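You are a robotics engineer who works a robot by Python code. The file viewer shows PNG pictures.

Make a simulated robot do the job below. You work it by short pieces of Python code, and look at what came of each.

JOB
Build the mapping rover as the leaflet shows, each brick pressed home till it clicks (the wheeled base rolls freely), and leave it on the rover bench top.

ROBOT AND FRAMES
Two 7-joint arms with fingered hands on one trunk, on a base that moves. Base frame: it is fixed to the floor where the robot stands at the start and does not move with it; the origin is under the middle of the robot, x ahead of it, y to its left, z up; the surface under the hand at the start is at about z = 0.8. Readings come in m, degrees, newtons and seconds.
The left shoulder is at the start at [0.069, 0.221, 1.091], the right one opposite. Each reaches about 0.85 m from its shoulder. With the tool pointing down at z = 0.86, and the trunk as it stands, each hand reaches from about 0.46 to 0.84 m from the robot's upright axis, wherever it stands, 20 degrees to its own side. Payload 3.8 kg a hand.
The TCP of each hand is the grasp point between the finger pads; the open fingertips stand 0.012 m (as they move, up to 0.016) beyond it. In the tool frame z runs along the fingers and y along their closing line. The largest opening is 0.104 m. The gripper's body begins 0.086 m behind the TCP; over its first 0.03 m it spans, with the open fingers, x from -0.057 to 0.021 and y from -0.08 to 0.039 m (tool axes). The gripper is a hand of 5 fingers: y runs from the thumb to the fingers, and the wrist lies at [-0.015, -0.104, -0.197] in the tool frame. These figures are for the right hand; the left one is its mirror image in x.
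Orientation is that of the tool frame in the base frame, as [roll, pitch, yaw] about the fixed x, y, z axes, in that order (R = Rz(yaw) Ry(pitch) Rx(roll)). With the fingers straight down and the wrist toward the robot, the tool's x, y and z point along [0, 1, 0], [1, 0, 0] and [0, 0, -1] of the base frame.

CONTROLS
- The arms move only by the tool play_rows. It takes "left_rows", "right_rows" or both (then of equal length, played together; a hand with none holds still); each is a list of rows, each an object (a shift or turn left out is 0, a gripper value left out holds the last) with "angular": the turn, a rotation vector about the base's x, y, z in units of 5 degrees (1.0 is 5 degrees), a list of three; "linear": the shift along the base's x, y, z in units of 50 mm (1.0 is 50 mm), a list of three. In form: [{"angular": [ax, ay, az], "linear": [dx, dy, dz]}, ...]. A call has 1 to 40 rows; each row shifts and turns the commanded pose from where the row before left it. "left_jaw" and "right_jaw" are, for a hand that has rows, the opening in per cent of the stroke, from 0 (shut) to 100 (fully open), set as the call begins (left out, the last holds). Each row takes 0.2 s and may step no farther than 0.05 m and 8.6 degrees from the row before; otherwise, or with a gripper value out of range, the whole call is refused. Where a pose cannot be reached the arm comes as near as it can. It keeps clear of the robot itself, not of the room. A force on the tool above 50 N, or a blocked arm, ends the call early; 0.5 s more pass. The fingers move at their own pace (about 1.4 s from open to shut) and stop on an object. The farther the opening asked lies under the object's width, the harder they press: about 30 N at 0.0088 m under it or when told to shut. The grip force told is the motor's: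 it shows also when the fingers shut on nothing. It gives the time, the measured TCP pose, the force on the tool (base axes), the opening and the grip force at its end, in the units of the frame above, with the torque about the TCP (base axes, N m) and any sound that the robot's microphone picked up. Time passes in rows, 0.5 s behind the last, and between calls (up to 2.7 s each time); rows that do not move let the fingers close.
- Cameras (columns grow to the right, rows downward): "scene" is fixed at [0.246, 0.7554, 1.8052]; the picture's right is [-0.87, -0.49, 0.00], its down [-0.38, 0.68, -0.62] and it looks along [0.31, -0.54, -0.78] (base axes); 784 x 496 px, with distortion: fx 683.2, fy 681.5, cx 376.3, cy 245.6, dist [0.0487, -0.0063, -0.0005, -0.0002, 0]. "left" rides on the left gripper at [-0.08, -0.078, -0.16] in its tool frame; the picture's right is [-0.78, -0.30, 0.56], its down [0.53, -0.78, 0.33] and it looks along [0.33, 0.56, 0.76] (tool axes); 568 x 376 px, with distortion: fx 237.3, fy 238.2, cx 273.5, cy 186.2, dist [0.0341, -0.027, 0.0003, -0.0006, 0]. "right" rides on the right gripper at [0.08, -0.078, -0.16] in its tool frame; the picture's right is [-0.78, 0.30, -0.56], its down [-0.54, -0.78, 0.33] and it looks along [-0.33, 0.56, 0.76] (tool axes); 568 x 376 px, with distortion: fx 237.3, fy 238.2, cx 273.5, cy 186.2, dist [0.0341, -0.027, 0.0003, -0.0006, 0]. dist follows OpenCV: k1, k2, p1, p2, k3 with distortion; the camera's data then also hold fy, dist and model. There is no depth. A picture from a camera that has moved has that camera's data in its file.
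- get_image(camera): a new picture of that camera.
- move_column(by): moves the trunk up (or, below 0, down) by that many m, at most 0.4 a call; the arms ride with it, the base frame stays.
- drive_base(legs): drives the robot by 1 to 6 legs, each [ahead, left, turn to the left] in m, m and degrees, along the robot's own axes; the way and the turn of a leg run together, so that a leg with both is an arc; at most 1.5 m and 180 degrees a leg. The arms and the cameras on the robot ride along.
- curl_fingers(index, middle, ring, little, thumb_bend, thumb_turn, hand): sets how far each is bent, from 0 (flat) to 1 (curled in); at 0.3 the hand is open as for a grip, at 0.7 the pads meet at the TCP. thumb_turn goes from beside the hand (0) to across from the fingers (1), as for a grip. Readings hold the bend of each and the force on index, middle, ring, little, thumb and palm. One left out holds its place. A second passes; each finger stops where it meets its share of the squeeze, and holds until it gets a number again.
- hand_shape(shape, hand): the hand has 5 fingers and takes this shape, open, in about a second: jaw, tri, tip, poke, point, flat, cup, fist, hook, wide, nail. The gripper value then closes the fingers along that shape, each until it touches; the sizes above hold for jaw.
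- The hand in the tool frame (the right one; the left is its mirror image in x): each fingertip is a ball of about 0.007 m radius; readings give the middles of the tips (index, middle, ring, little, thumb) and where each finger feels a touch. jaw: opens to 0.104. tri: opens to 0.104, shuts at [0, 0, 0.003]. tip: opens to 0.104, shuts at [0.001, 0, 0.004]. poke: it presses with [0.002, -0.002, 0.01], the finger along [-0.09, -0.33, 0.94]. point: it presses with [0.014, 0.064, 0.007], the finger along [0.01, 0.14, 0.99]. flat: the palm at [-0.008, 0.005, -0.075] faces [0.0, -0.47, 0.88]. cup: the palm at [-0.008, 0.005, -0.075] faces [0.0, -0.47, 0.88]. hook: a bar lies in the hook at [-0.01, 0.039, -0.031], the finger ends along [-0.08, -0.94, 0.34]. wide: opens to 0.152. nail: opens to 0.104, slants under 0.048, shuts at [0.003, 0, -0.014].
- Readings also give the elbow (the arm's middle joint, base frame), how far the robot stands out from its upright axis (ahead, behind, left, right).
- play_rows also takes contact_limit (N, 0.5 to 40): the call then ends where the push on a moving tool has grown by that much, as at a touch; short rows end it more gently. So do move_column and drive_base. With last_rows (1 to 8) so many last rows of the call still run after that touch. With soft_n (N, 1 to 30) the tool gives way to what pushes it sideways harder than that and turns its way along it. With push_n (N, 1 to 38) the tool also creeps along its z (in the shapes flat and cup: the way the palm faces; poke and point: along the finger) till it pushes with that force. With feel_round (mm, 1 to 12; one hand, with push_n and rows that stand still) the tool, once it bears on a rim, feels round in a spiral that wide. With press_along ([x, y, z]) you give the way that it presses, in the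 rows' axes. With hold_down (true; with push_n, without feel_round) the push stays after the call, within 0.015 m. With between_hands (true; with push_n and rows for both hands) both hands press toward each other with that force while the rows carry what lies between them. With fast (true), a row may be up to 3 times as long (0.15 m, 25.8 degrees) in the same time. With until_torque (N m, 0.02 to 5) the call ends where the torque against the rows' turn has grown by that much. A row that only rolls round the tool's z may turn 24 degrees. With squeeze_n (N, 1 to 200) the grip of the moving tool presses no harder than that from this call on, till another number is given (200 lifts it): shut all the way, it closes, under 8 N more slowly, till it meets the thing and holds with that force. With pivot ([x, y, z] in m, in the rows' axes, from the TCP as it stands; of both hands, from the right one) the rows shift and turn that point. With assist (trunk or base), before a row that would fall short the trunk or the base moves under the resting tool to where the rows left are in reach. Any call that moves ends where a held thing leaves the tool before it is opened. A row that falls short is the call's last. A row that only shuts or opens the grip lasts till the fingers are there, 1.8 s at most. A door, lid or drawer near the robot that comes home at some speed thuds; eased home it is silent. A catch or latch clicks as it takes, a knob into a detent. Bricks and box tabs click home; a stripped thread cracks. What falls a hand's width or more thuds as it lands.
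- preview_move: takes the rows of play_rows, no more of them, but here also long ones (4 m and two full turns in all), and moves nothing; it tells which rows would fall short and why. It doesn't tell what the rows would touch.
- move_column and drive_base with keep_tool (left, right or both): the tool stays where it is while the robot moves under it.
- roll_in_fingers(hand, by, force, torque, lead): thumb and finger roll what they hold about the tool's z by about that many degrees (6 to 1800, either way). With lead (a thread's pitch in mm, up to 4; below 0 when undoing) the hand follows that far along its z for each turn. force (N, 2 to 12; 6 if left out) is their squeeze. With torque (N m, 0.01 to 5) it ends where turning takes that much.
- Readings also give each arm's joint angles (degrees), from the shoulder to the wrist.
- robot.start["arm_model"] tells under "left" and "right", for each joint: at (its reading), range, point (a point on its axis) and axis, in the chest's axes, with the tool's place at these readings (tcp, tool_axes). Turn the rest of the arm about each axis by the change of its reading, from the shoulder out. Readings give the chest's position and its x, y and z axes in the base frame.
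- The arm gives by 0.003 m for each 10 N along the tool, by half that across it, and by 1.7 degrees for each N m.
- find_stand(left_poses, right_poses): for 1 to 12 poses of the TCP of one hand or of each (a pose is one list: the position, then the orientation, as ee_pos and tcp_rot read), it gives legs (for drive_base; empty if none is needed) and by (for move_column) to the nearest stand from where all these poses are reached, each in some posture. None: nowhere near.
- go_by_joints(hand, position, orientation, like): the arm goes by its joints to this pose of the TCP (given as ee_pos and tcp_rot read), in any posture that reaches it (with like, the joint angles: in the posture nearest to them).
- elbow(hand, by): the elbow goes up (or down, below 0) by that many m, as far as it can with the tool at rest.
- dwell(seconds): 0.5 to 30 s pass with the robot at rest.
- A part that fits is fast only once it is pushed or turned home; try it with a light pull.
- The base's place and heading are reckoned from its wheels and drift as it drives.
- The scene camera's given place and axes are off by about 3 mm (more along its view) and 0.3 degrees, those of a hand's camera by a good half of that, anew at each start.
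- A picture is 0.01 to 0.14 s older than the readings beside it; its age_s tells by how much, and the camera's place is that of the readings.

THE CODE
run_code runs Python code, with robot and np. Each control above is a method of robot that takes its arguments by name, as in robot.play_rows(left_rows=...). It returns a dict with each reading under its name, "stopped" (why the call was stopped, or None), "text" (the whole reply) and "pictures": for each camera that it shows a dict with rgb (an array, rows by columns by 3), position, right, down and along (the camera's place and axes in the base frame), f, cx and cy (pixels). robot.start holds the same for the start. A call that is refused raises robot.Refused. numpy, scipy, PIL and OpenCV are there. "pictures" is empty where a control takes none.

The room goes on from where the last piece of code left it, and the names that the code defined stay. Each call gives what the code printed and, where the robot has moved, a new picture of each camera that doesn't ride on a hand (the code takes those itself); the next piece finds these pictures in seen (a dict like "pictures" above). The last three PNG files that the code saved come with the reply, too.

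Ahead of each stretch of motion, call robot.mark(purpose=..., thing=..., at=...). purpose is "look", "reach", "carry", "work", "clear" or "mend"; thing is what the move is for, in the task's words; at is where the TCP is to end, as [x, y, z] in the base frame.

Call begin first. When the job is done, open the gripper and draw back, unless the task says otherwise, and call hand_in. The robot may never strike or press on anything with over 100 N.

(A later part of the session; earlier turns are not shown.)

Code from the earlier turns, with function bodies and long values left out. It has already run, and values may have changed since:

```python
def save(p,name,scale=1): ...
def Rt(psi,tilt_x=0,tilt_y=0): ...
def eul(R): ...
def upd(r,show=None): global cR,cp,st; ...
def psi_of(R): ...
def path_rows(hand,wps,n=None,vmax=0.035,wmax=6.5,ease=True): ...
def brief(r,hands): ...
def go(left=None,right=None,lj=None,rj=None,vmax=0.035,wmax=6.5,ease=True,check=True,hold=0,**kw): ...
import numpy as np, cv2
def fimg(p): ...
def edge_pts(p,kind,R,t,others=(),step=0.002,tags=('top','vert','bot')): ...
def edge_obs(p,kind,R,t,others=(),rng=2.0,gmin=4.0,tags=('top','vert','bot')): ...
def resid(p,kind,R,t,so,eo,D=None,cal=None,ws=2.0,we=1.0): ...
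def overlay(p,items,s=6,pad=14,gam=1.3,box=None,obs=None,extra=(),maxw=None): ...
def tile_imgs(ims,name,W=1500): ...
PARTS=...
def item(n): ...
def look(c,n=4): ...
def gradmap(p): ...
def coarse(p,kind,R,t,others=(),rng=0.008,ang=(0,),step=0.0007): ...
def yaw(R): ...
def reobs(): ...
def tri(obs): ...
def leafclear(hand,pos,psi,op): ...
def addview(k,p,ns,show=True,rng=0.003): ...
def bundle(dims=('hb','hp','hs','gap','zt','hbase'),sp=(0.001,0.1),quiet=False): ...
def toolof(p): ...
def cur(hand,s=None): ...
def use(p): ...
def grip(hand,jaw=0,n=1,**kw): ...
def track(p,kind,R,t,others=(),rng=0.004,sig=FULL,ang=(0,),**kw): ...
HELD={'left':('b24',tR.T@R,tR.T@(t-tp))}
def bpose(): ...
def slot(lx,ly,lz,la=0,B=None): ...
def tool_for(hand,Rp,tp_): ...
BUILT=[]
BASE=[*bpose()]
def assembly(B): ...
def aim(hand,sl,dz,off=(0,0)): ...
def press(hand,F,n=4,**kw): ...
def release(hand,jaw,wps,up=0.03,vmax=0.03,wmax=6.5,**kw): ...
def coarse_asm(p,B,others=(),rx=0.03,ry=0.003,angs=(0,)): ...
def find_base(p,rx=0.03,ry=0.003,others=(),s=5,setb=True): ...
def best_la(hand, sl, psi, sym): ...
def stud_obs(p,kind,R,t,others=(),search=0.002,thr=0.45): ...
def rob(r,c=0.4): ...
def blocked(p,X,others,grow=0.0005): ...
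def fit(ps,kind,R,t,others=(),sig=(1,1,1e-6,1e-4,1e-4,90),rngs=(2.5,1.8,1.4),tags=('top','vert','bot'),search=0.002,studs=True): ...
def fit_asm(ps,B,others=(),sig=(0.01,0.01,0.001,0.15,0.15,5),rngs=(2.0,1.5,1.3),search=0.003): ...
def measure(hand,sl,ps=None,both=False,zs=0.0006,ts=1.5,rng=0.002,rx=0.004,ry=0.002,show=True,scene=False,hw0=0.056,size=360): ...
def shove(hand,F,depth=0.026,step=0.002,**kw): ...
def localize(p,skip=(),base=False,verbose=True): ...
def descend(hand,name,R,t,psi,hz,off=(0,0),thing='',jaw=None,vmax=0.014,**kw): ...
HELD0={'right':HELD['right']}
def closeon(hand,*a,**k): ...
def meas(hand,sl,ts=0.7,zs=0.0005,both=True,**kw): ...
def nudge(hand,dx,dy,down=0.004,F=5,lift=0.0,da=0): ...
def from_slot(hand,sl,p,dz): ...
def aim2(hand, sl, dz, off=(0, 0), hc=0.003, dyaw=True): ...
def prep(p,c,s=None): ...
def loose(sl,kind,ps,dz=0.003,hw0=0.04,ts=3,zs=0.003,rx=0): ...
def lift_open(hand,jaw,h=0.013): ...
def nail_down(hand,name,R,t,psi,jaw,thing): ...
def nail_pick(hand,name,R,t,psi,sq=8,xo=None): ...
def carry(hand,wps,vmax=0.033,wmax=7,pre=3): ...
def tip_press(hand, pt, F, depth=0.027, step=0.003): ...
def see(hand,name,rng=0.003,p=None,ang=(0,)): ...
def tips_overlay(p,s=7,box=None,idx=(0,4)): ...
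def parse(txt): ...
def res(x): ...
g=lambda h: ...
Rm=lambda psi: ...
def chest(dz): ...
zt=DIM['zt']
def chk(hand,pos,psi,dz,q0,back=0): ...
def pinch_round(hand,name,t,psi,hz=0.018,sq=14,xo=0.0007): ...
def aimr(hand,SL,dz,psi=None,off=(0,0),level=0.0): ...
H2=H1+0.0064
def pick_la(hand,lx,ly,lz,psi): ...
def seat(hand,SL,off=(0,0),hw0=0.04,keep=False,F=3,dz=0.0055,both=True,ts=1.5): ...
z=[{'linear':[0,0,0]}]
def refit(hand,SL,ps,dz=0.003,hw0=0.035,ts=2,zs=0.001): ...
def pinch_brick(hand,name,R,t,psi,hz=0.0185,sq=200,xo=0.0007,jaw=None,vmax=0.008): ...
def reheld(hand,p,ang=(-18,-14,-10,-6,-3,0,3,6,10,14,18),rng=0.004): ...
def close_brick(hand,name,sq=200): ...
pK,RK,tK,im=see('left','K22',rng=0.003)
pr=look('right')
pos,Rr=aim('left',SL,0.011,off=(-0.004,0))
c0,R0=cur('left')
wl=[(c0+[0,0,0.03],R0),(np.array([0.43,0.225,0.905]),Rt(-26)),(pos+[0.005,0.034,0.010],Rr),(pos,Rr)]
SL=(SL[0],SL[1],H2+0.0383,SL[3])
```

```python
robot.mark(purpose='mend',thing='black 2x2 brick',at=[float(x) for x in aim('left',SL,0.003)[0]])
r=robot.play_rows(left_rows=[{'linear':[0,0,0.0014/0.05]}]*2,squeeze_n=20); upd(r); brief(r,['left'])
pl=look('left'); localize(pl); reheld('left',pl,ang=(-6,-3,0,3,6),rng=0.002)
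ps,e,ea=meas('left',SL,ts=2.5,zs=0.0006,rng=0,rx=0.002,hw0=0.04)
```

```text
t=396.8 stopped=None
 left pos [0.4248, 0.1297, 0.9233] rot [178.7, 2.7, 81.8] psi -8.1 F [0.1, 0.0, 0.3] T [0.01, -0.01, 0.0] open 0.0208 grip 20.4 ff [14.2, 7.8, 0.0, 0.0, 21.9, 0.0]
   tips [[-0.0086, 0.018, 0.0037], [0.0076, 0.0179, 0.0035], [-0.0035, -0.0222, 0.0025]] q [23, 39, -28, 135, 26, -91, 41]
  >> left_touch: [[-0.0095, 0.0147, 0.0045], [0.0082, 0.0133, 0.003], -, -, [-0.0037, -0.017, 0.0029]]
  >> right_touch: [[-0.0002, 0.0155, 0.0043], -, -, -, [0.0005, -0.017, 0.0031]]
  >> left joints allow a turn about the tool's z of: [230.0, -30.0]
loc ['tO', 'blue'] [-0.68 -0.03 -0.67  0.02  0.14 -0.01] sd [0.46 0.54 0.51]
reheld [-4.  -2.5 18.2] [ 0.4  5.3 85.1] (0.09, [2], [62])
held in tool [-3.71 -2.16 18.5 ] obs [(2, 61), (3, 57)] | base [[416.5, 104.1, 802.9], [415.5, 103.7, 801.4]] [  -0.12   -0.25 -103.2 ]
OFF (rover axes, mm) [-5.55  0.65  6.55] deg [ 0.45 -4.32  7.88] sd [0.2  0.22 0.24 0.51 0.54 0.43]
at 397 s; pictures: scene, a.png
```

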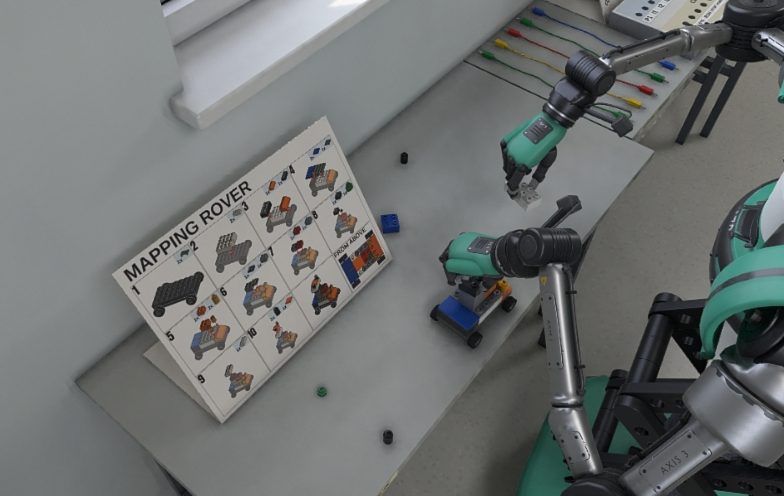

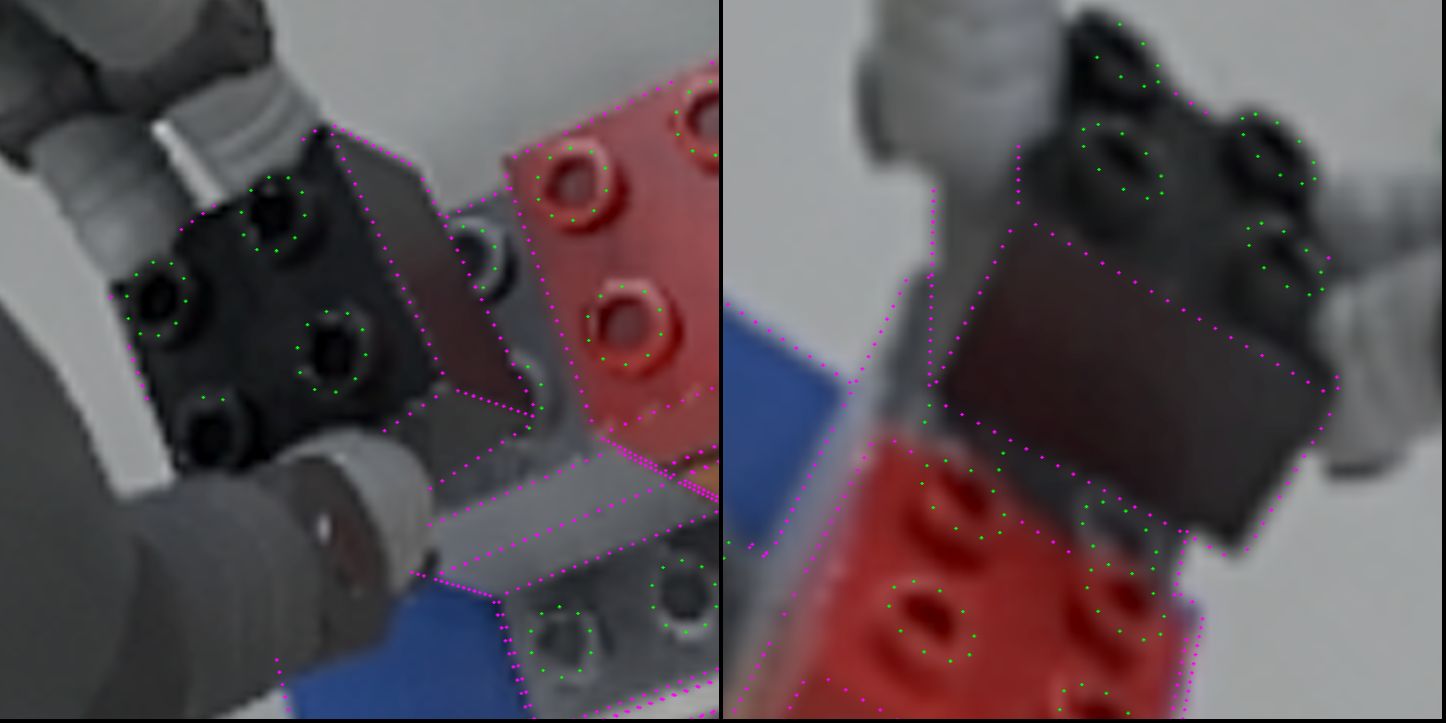

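```python
pos,Rr=aim('left',SL,0.0068,off=(-0.0014,0)); print(psi_of(Rr),eul(Rr))
r=go(left=[(pos,Rr)],vmax=0.003,wmax=3,hold=1)
pl=look('left'); localize(pl); reheld('left',pl,ang=(-8,-4,0,4,8),rng=0.002)
ps,e,ea=meas('left',SL,ts=2.5,zs=0.0006,rng=0,rx=0.002,hw0=0.04)
```

```text
-16.16928057053571 [179.10648972  -1.70511004  73.85730833]
t=398.3 stopped=None
 left pos [0.4226, 0.1239, 0.923] rot [179.0, -1.5, 73.9] psi -16.1 F [-0.1, 0.0, -1.3] T [-0.02, 0.01, 0.01] open 0.0216 grip 20.3 ff [11.4, 8.9, 0.0, 0.1, 20.3, 0.0]
   tips [[-0.0087, 0.0167, 0.0043], [0.0083, 0.0187, 0.0041], [0.0008, -0.022, 0.0028]] q [26, 40, -31, 135, 28, -90, 34]
  >> left_touch: [[-0.0083, 0.0145, 0.0039], [0.0087, 0.0152, 0.0031], -, -, [0.0012, -0.0175, 0.0031]]
  >> right_touch: [[-0.0001, 0.0157, 0.0037], -, -, -, [-0.0016, -0.0157, 0.0031]]
  >> left joints allow a turn about the tool's z of: [220.0, -40.0]
loc ['tO'] [-1.08  0.2  -0.38  0.04  0.13 -0.05] sd [0.54 0.57 0.73]
reheld [-1.2 -2.8 18.2] [ 1.6 -0.1 69.5] (0.11, [3], [53])
held in tool [-0.94 -2.5  18.61] obs [(3, 50), (3, 35)] | base [[417.2, 103.2, 801.2], [415.5, 103.7, 801.3]] [  -0.06   -0.29 -103.35]
OFF (rover axes, mm) [-4.5  -0.08  6.29] deg [-1.55  1.07 -7.76] sd [0.21 0.23 0.23 0.51 0.49 0.44]
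at 398 s; pictures: scene, a.png
```

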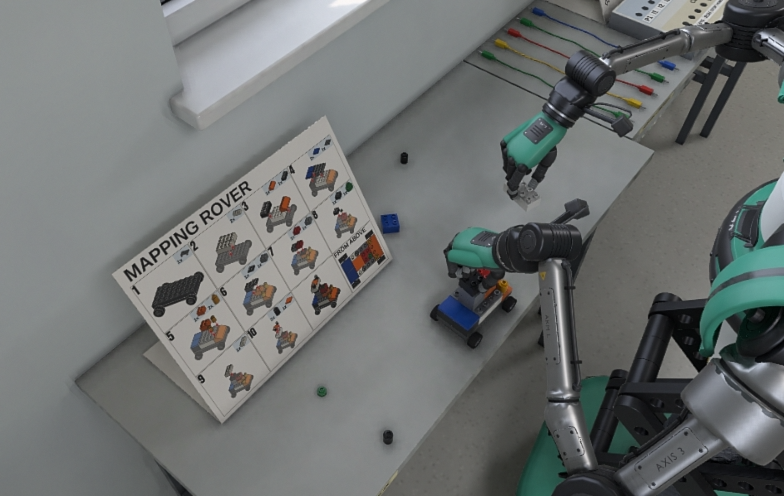

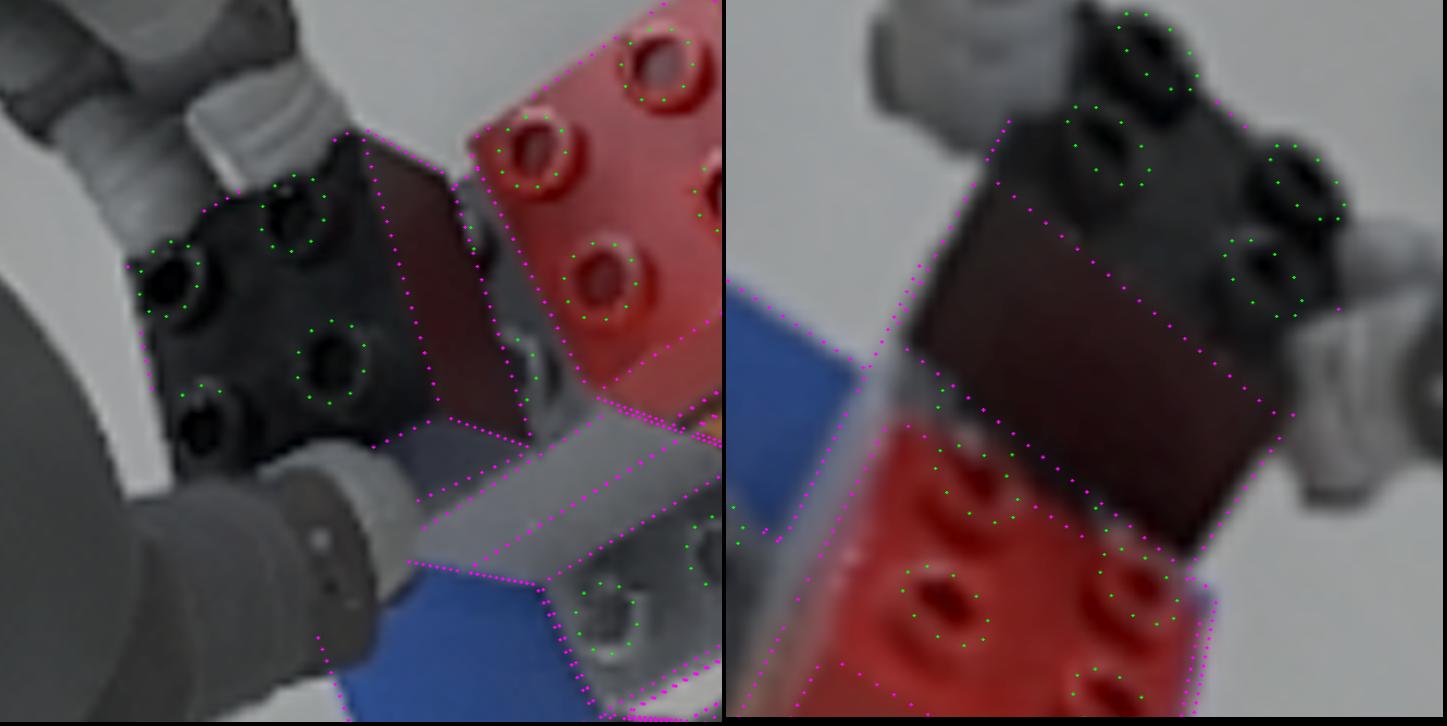

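```python
r=robot.play_rows(left_rows=z*4,squeeze_n=10); upd(r); brief(r,['left'])
pl=look('left'); localize(pl); reheld('left',pl,ang=(-8,-4,0,4,8),rng=0.003)
r=robot.dwell(seconds=0.8); upd(r); brief(r,['left'])
pl=look('left'); localize(pl); reheld('left',pl,ang=(-8,-4,0,4,8),rng=0.003)
ps,e,ea=meas('left',SL,ts=2.5,zs=0.0006,rng=0,rx=0.002,hw0=0.04)
```

```text
t=399.4 stopped=None
 left pos [0.4232, 0.1239, 0.9228] rot [178.9, -1.5, 74.0] psi -16.0 F [-0.1, 0.3, 0.4] T [0.0, -0.02, 0.0] open 0.0238 grip 10.4 ff [7.1, 3.5, 0.0, 0.0, 10.5, 0.1]
   tips [[-0.0082, 0.0177, 0.0046], [0.0075, 0.0203, 0.0038], [0.0004, -0.0223, 0.0026]] q [26, 40, -30, 135, 28, -90, 34]
  >> left_mean force: [-0.04, -0.1, -0.44]
  >> left_touch: [[-0.0084, 0.0141, 0.0038], [0.0074, 0.0143, 0.0045], -, -, [0.0005, -0.0181, 0.0026]]
  >> right_mean force: [-0.14, 0.01, -0.16]
  >> right_touch: [[0.0, 0.0164, 0.0041], -, -, -, [-0.0001, -0.0164, 0.0035]]
  >> left joints allow a turn about the tool's z of: [220.0, -40.0]
loc ['tO'] [-0.61 -0.07 -0.18  0.    0.07 -0.04] sd [0.55 0.57 0.73]
reheld [-1.5 -3.  18.5] [ 0.7 -0.3 70.8] (0.17, [3], [58])
t=400.2 stopped=None
 left pos [0.4234, 0.1238, 0.9225] rot [178.9, -1.5, 73.9] psi -16.1 F [0.0, -0.6, -1.5] T [-0.02, 0.0, -0.04] open 0.0242 grip 10.7 ff [7.3, 3.6, 0.0, 0.0, 11.0, 0.1]
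   tips [[-0.0089, 0.018, 0.0043], [0.0075, 0.0203, 0.0038], [0.0004, -0.0223, 0.0026]] q [26, 40, -30, 135, 28, -90, 34]
  >> left_mean force: [-0.11, 0.32, 0.08]
  >> left_touch: [[-0.0081, 0.0137, 0.0041], [0.0078, 0.0147, 0.0042], -, -, [0.0008, -0.0177, 0.0028]]
  >> right_mean force: [-0.24, 0.09, -0.27]
  >> right_touch: [[0.0001, 0.0159, 0.0042], -, -, -, [0.0002, -0.0159, 0.0037]]
loc ['tO'] [-0.58 -0.06 -0.19  0.    0.07 -0.04] sd [0.55 0.57 0.73]
reheld [-2.  -2.7 18.7] [ 0.6  0.9 70.4] (0.13, [3], [62])
held in tool [-2.12 -2.88 18.62] obs [(3, 61), (4, 32)] | base [[416.9, 103.7, 802.1], [415.5, 103.6, 801.4]] [  -0.11   -0.19 -103.36]
OFF (rover axes, mm) [-3.44 -0.34  6.68] deg [-1.08 -0.86 -6.42] sd [0.2  0.22 0.22 0.5  0.5  0.41]
at 400 s; pictures: scene, a.png
```

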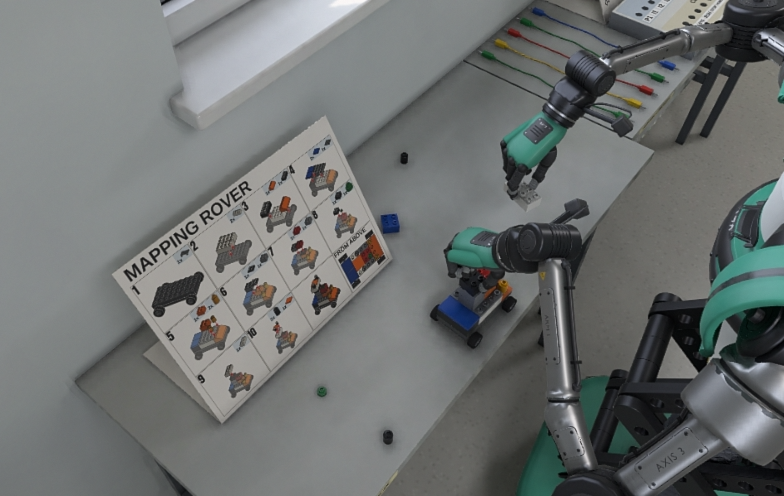

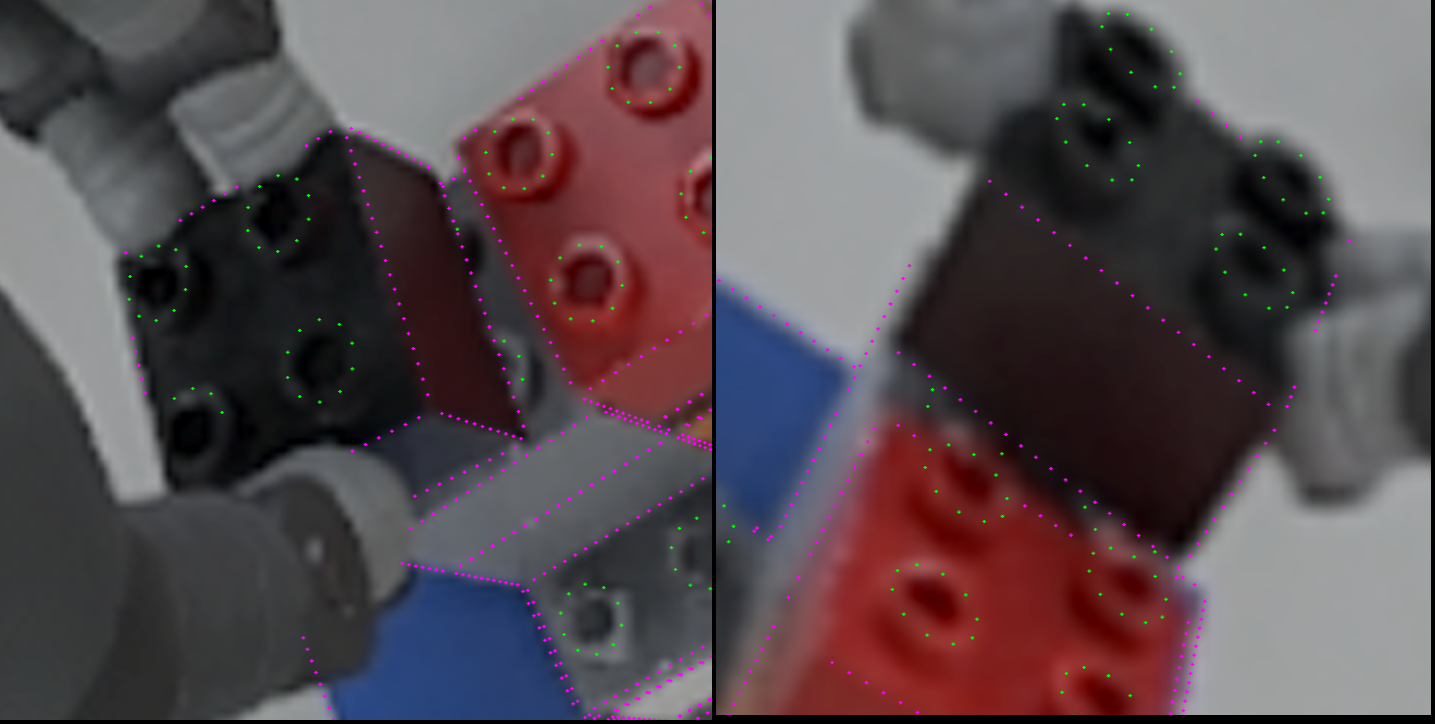

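```python
pos,Rr=aim('left',SL,0.0058,off=(-0.0005,0)); print(psi_of(Rr),eul(Rr))
r=go(left=[(pos,Rr)],vmax=0.002,wmax=3)
ps,e,ea=meas('left',SL,ts=2.5,zs=0.0006,rng=0,rx=0.002,hw0=0.04)
```

```text
-9.827615209021515 [177.90991002  -2.50415605  80.26374515]
t=401.3 stopped=None
 left pos [0.423, 0.1211, 0.9226] rot [177.6, -2.4, 80.2] psi -9.9 F [-0.2, -0.4, -1.2] T [-0.01, -0.04, -0.01] open 0.0242 grip 10.0 ff [7.5, 3.6, 0.0, 0.1, 11.0, 0.0]
   tips [[-0.0089, 0.018, 0.0043], [0.0075, 0.0203, 0.0038], [0.0004, -0.0223, 0.0026]] q [26, 38, -33, 136, 21, -94, 40]
  >> left_touch: [[-0.0082, 0.0129, 0.0044], [0.0085, 0.0148, 0.004], -, -, [-0.001, -0.0181, 0.0034]]
  >> right_touch: [[0.0002, 0.0165, 0.0034], -, -, -, [0.0004, -0.0159, 0.003]]
  >> left joints allow a turn about the tool's z of: [230.0, -30.0]
held in tool [-2.24 -3.16 18.49] obs [(3, 58), (3, 39)] | base [[416.6, 103.8, 802.0], [415.5, 103.6, 801.5]] [  -0.01   -0.15 -103.12]
OFF (rover axes, mm) [-0.98 -0.42  5.46] deg [-0.12 -0.56  0.35] sd [0.22 0.23 0.25 0.48 0.48 0.43]
at 401 s; pictures: scene, a.png
```

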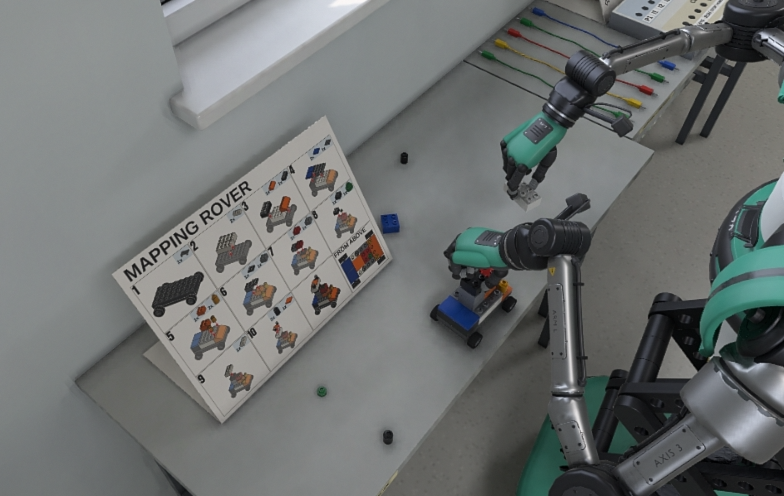

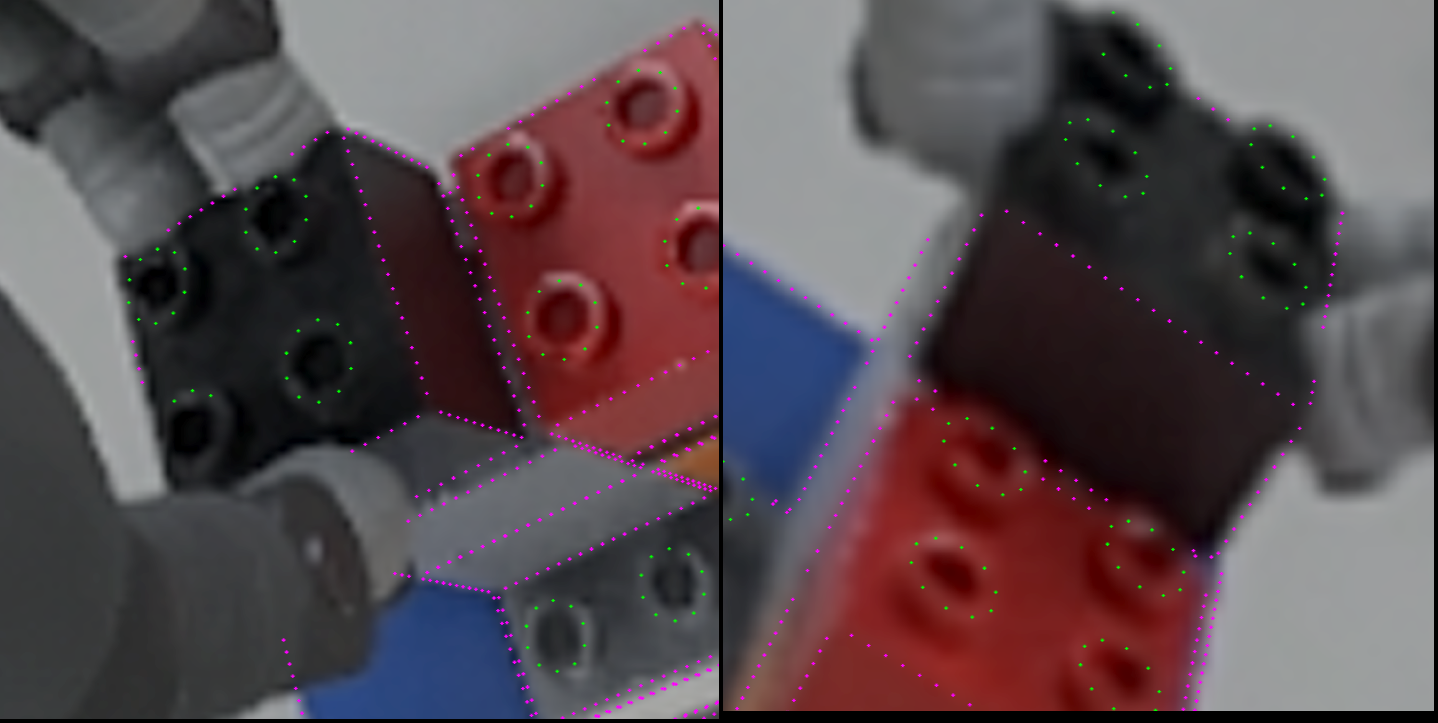

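```python
def shift_down(hand,dx,dy,down=0.005,F=5,da=0):
    d=BASE[0]@np.array([dx,dy,0]); d[2]=0
    rows=[{'linear':[float(x) for x in d/0.05],'angular':[0,0,da/5]},{'linear':[0,0,0]}]+[{'linear':[0,0,-0.001/0.05]}]*int(round(down/0.001))
    r=robot.play_rows(**{hand+'_rows':rows},contact_limit=F); upd(r); brief(r,[hand]); return r
r=shift_down('left',0.0011,0.0003)
ps,e,ea=meas('left',SL,ts=2.5,zs=0.0006,rng=0,rx=0.002,hw0=0.04)
```

```text
t=402.8 stopped=None
 left pos [0.4226, 0.1184, 0.9201] rot [177.6, -2.4, 80.3] psi -9.8 F [0.5, 0.0, 4.2] T [0.02, 0.04, 0.02] open 0.025 grip 10.4 ff [7.6, 4.2, 0.0, 0.0, 11.2, 0.0]
   tips [[-0.0089, 0.018, 0.0043], [0.0075, 0.0203, 0.0038], [0.0004, -0.0223, 0.0026]] q [26, 38, -34, 136, 20, -94, 40]
  >> left_touch: [[-0.0092, 0.0142, 0.0043], [0.0087, 0.0146, 0.0032], -, -, [-0.0011, -0.0171, 0.0025]]
  >> right_touch: [[0.0003, 0.0164, 0.005], -, -, -, [-0.0005, -0.0155, 0.0034]]
  >> left joints allow a turn about the tool's z of: [230.0, -30.0]
held in tool [-1.33 -2.51 18.87] obs [(2, 52), (3, 28)] | base [[416.4, 103.5, 802.5], [415.5, 103.3, 801.2]] [  -0.14   -0.09 -103.11]
OFF (rover axes, mm) [-0.32  0.9   3.43] deg [-0.74  2.09 -0.18] sd [0.24 0.26 0.25 0.59 0.52 0.45]
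at 403 s; pictures: scene, a.png
```

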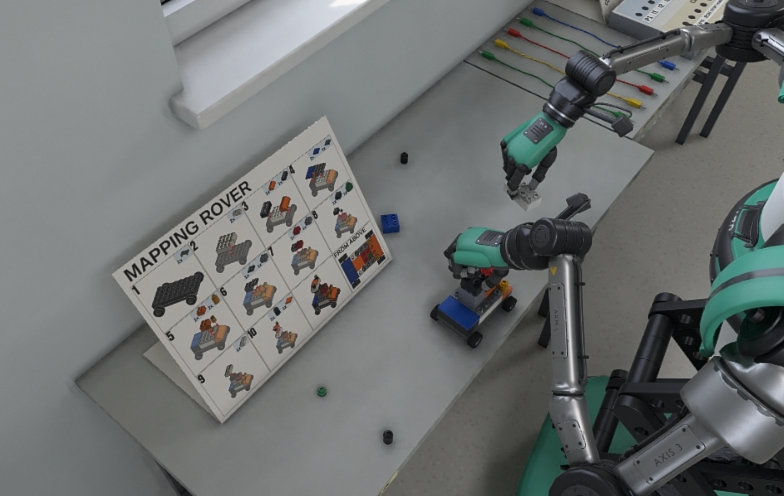

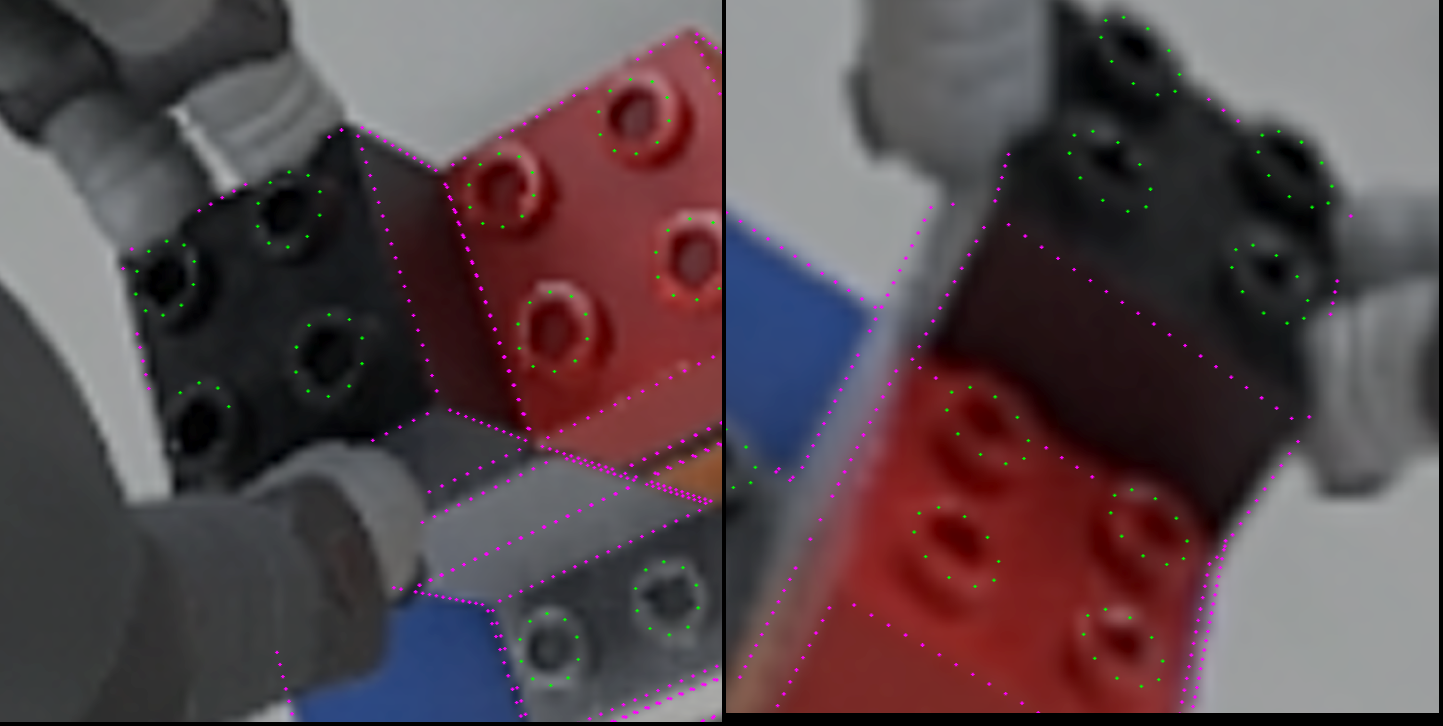

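```python
robot.mark(purpose='work',thing='black 2x2 brick',at=[float(x) for x in cur('left')[0]-[0,0,0.003]])
r=nudge('left',0.0001,-0.0011,down=0.003,F=4)
ps,e,ea=meas('left',SL,ts=2.5,zs=0.0006,rng=0,rx=0.002,hw0=0.04)
```

```text
t=404.6 stopped=stopped in row 4 (left hand): the force on the tool changed by as much as was asked; the commanded pose now lies on the row's line, as far along as the tool got
 left pos [0.4221, 0.1186, 0.9199] rot [177.4, -2.5, 80.2] psi -9.9 F [0.1, 0.2, 1.5] T [0.01, 0.03, 0.0] open 0.0262 grip 9.9 ff [6.8, 3.7, 0.0, 0.1, 10.4, 0.0]
   tips [[-0.0089, 0.018, 0.0043], [0.0091, 0.0197, 0.0036], [0.0004, -0.0223, 0.0026]] q [26, 38, -34, 136, 20, -93, 40]
  >> left_touch: [[-0.0096, 0.0147, 0.0037], [0.0094, 0.0153, 0.0026], -, -, [0.0002, -0.0181, 0.0025]]
  >> right_touch: [[-0.0004, 0.0151, 0.0039], -, -, -, [0.0005, -0.0162, 0.0031]]
  >> left joints allow a turn about the tool's z of: [230.0, -30.0]
  >> stopped in row 4 (left hand): the force on the tool changed by as much as was asked; the commanded pose now lies on the row's line, as far along as the tool got
held in tool [-1.25 -2.55 18.6 ] obs [(3, 61), (3, 22)] | base [[416.6, 103.3, 802.2], [415.6, 103.0, 801.3]] [  -0.16   -0.07 -103.03]
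OFF (rover axes, mm) [-0.37 -0.15  2.67] deg [-0.01  1.91 -0.53] sd [0.25 0.25 0.25 0.57 0.49 0.45]
at 405 s; pictures: scene, a.png
```

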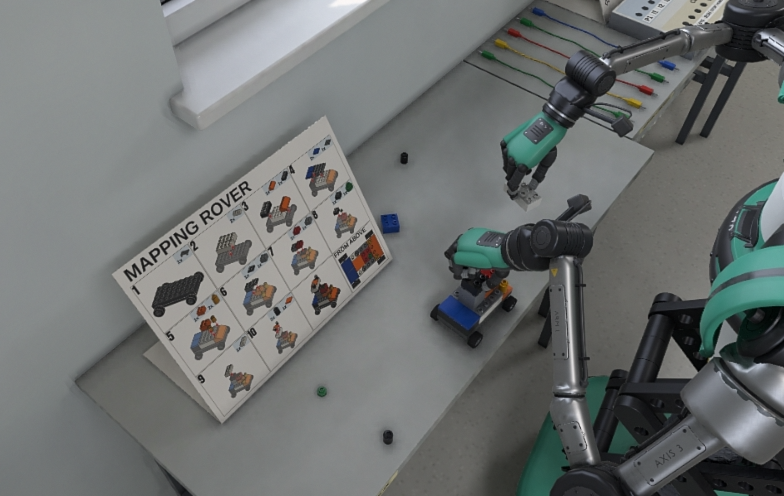

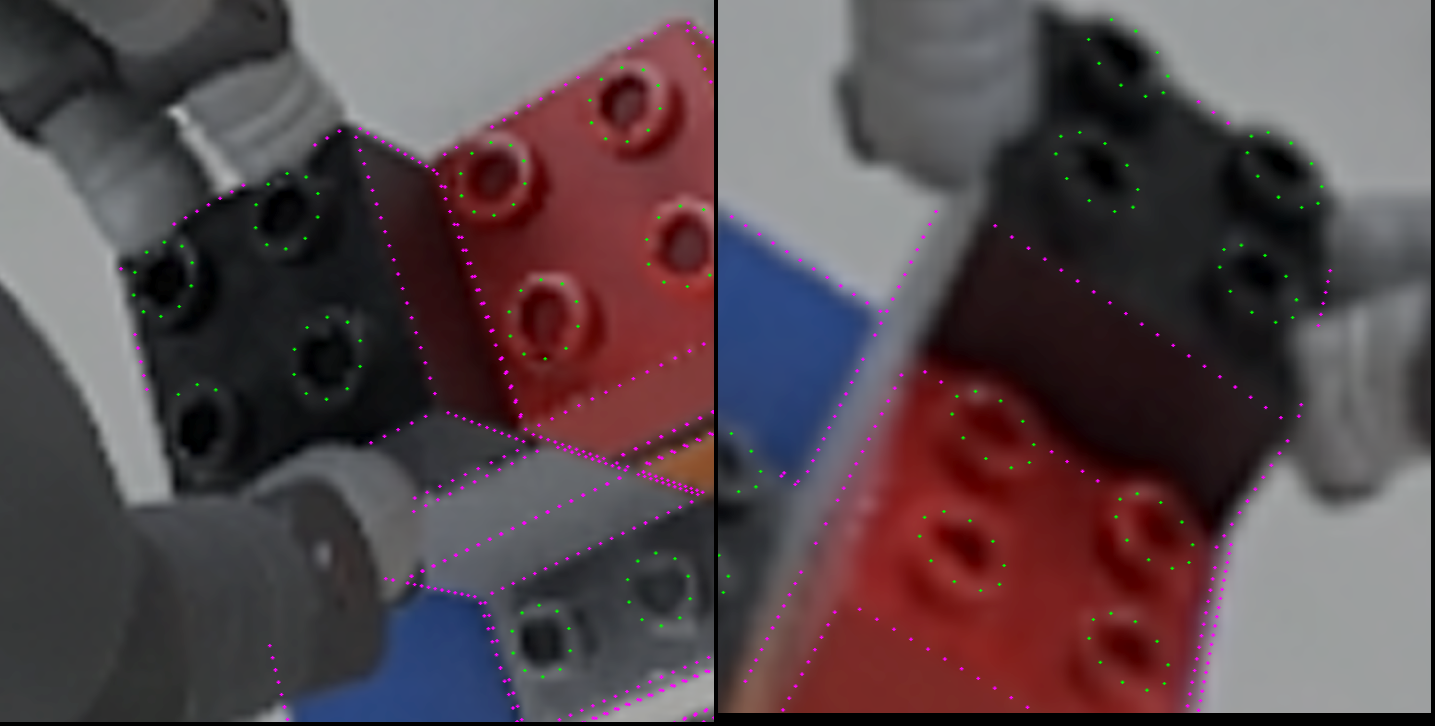

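```python
r=shove('left',21,depth=0.024,step=0.002,squeeze_n=26)
ps,e,ea=meas('left',SL,ts=2.5,zs=0.001,rng=0,rx=0.004,hw0=0.04)
```

```text
t=406.9 stopped=stopped in row 9 (left hand): the force on the tool changed by as much as was asked; the commanded pose now lies on the row's line, as far along as the tool got
 left pos [0.4202, 0.1207, 0.9165] rot [177.7, -2.4, 80.3] psi -9.8 F [1.7, -0.6, 4.8] T [-0.02, 0.04, 0.03] open 0.0214 grip 26.0 ff [14.8, 12.0, 0.0, 0.1, 26.3, 0.0]
   tips [[-0.0089, 0.018, 0.0043], [0.0086, 0.0188, 0.003], [-0.0002, -0.022, 0.0027]] q [25, 38, -34, 135, 20, -93, 40]
  >> left_touch: [[-0.0088, 0.0146, 0.0036], [0.0087, 0.0154, 0.0034], -, -, [-0.0002, -0.0168, 0.0032]]
  >> right_touch: [[0.0001, 0.0161, 0.004], -, -, -, [0.0015, -0.0156, 0.0028]]
  >> left joints allow a turn about the tool's z of: [230.0, -60.0]
  >> heard: click
  >> stopped in row 9 (left hand): the force on the tool changed by as much as was asked; the commanded pose now lies on the row's line, as far along as the tool got
held in tool [-1.35 -1.96 17.94] obs [(3, 44), (3, 18)] | base [[417.1, 104.7, 802.0], [416.4, 104.3, 801.1]] [  -0.14   -0.03 -103.35]
OFF (rover axes, mm) [-0.21  0.23 -0.26] deg [ 0.38  1.25 -0.56] sd [0.31 0.25 0.28 0.53 0.59 0.46]
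at 407 s; pictures: scene, a.png
```

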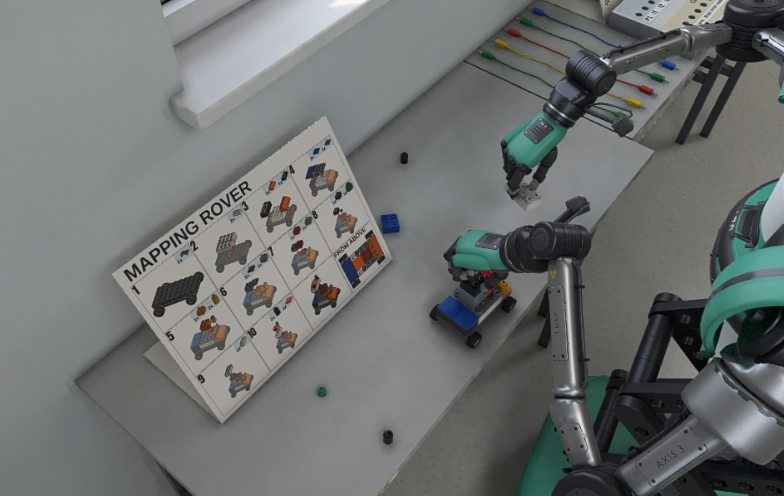

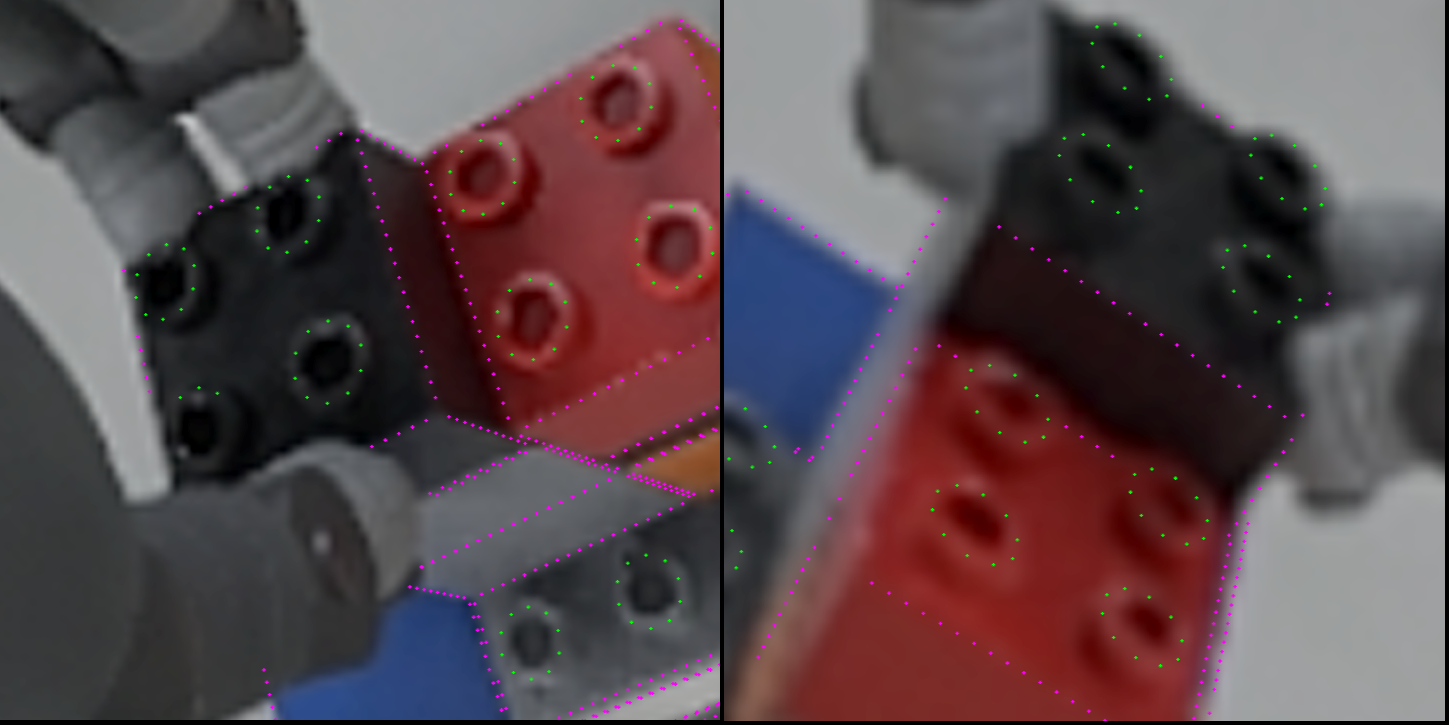

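```python
BUILT.append(('K22','b22',-0.016,0,H2+0.038,0)); HELD.pop('left',None)
tg_=np.array([PARTS['green'][1],PARTS['green'][2],zt]); psig=-58
print(leafclear('left',tg_+[0,0,-0.008],psig,0.03))
robot.mark(purpose='reach',thing='green round plate',at=[float(tg_[0]),float(tg_[1]),zt-0.007])
use(ps[0]); c0,R0=cur('left')
wl=[(c0+[0,0.001,0.012],R0),(c0+[0.002,0.008,0.028],R0),(np.array([0.48,0.23,0.925]),Rt(-32)),(tg_+[-0.012,-0.02,0.062],Rt(psig+3)),(tg_+[0,0,0.032],Rt(psig))]
rows=[{'linear':[0,0,0.0008/0.05]}]+z+path_rows('left',wl,vmax=0.032,wmax=6)
print(robot.preview_move(left_rows=rows)['text'][:60])
r=robot.play_rows(left_rows=rows,left_jaw=48,squeeze_n=200); upd(r); brief(r,['left'])
r=robot.hand_shape(shape='nail',hand='left'); upd(r); brief(r,['left'])
pg,Rg_,tg_,im=see('left','green',rng=0.004); print(tg_)
save(pg,'l.png',2); tile_imgs([im],'o.png')
```

```text
[37.9, 42.2, 40.6, 35.7, 30.8, 47.1, 69.9, 211.7]
every row is in reach
left fingertips at the last pose, as n
t=412.1 stopped=None
 left pos [0.5607, 0.36, 0.8323] rot [-179.7, 0.1, 32.1] psi -57.9 F [0.0, -0.2, 0.6] T [0.0, 0.0, 0.03] open 0.0507 grip 0.0 ff [0.1, 0.0, 0.1, 0.1, 0.1, 0.1]
   tips [[-0.009, 0.0316, 0.0037], [0.0077, 0.0319, 0.004], [0.0005, -0.0342, 0.003]] q [42, 43, -19, 65, 78, -78, -64]
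  >> right_touch: [[0.0005, 0.0143, 0.0043], -, -, -, [0.0017, -0.0162, 0.0029]]
  >> left joints allow a turn about the tool's z of: [40.0, -200.0]
t=413.0 stopped=None
 left pos [0.5611, 0.36, 0.8324] rot [-179.6, -0.1, 32.2] psi -57.8 F [0.0, 0.4, 0.2] T [-0.03, 0.02, -0.01] open 0.0969 grip 0.1 ff [0.0, 0.0, 0.0, 0.0, 0.0, 0.0]
   tips [[-0.0013, 0.0573, 0.0025], [0.0084, -0.0034, -0.0446], [-0.0001, -0.0589, 0.0023]] q [42, 43, -19, 65, 78, -78, -64]
  >> right_touch: [[0.0, 0.0148, 0.0041], -, -, -, [0.0008, -0.0156, 0.0015]]
localize: nothing
green shift [1.  0.2] 0.0 (0.14, [1], [22]) in tool [ 2.4 -1.  29.9] psi -57.8
[0.56523587 0.36293281 0.80191544]
at 414 s; pictures: scene, l.png, o.png
```

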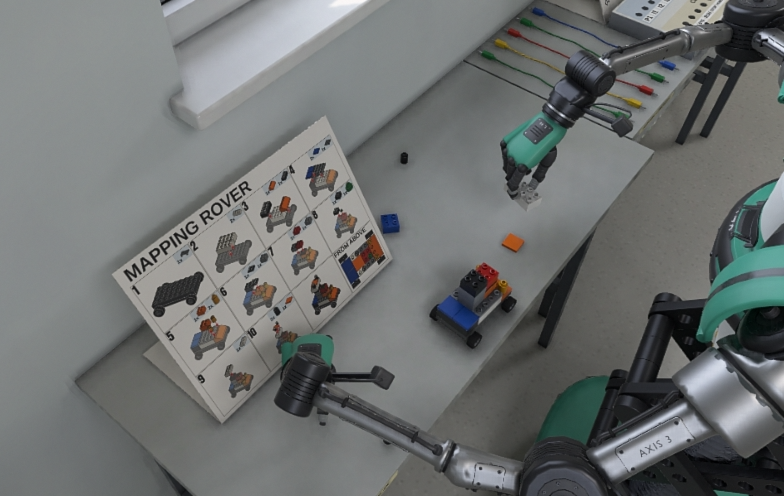

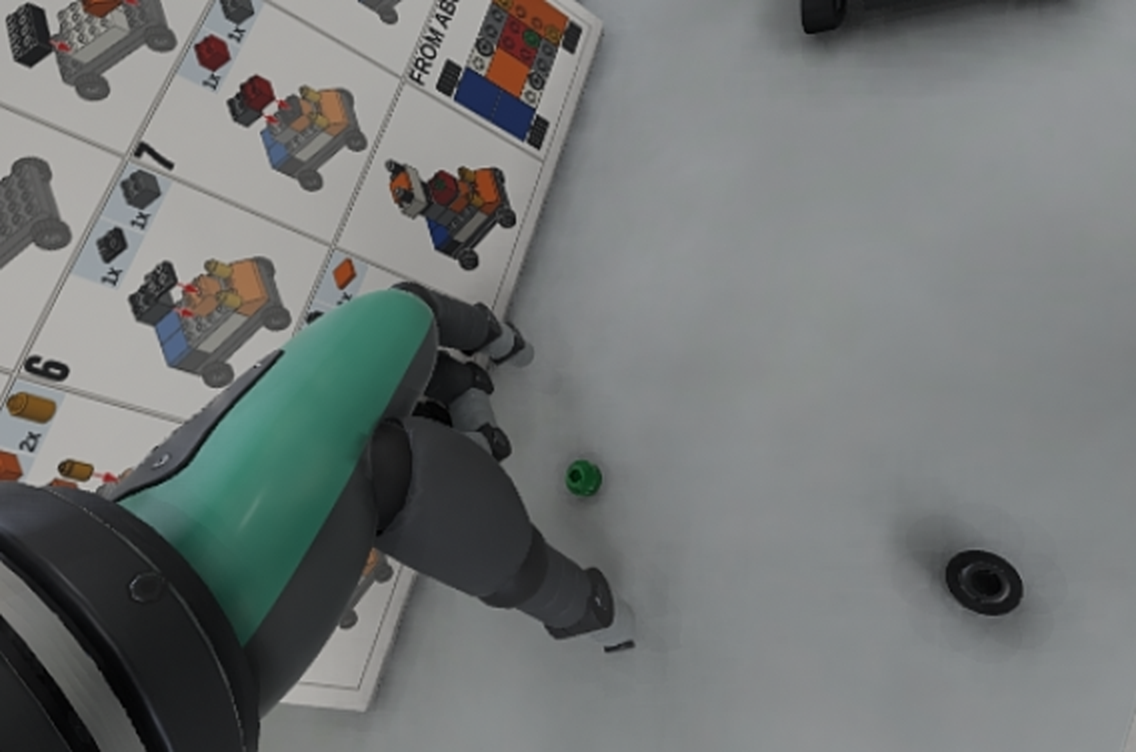

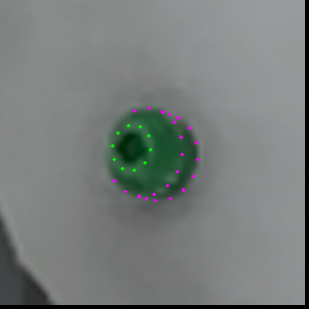

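```python
Rn=Rt(psig); tgt=tg_-Rn@np.array([-0.002,-0.0007,0])
r=go(left=[(tgt+[0,0,0.022],Rn),(tgt+[0,0,0.003],Rn)],lj=25,vmax=0.005,hold=1,squeeze_n=200)
pg,Rg_,tg_,im=see('left','green',rng=0.002); print(tg_)
tile_imgs([im,tips_overlay(pg)],'o.png')
```

```text
t=418.7 stopped=None
 left pos [0.5677, 0.3637, 0.8075] rot [179.9, 0.0, 31.6] psi -58.4 F [0.6, 0.9, -0.2] T [0.01, 0.02, 0.02] open 0.0263 grip 0.0 ff [0.1, 0.0, 0.0, 0.1, 0.0, 0.0]
   tips [[-0.0018, 0.0193, -0.0146], [0.0089, -0.0035, -0.0467], [-0.0019, -0.0209, -0.0153]] q [43, 40, -20, 59, 78, -76, -69]
  >> right_touch: [[0.0004, 0.0152, 0.0045], -, -, -, [0.0004, -0.017, 0.0024]]
  >> left joints allow a turn about the tool's z of: [30.0, -190.0]
localize: nothing
green shift [-0.2 -1.2] 0.0 (0.15, [1], [21]) in tool [-3.8 -1.8  4.8] psi -58.3
[0.56403503 0.36149561 0.80191544]
at 419 s; pictures: scene, o.png
```

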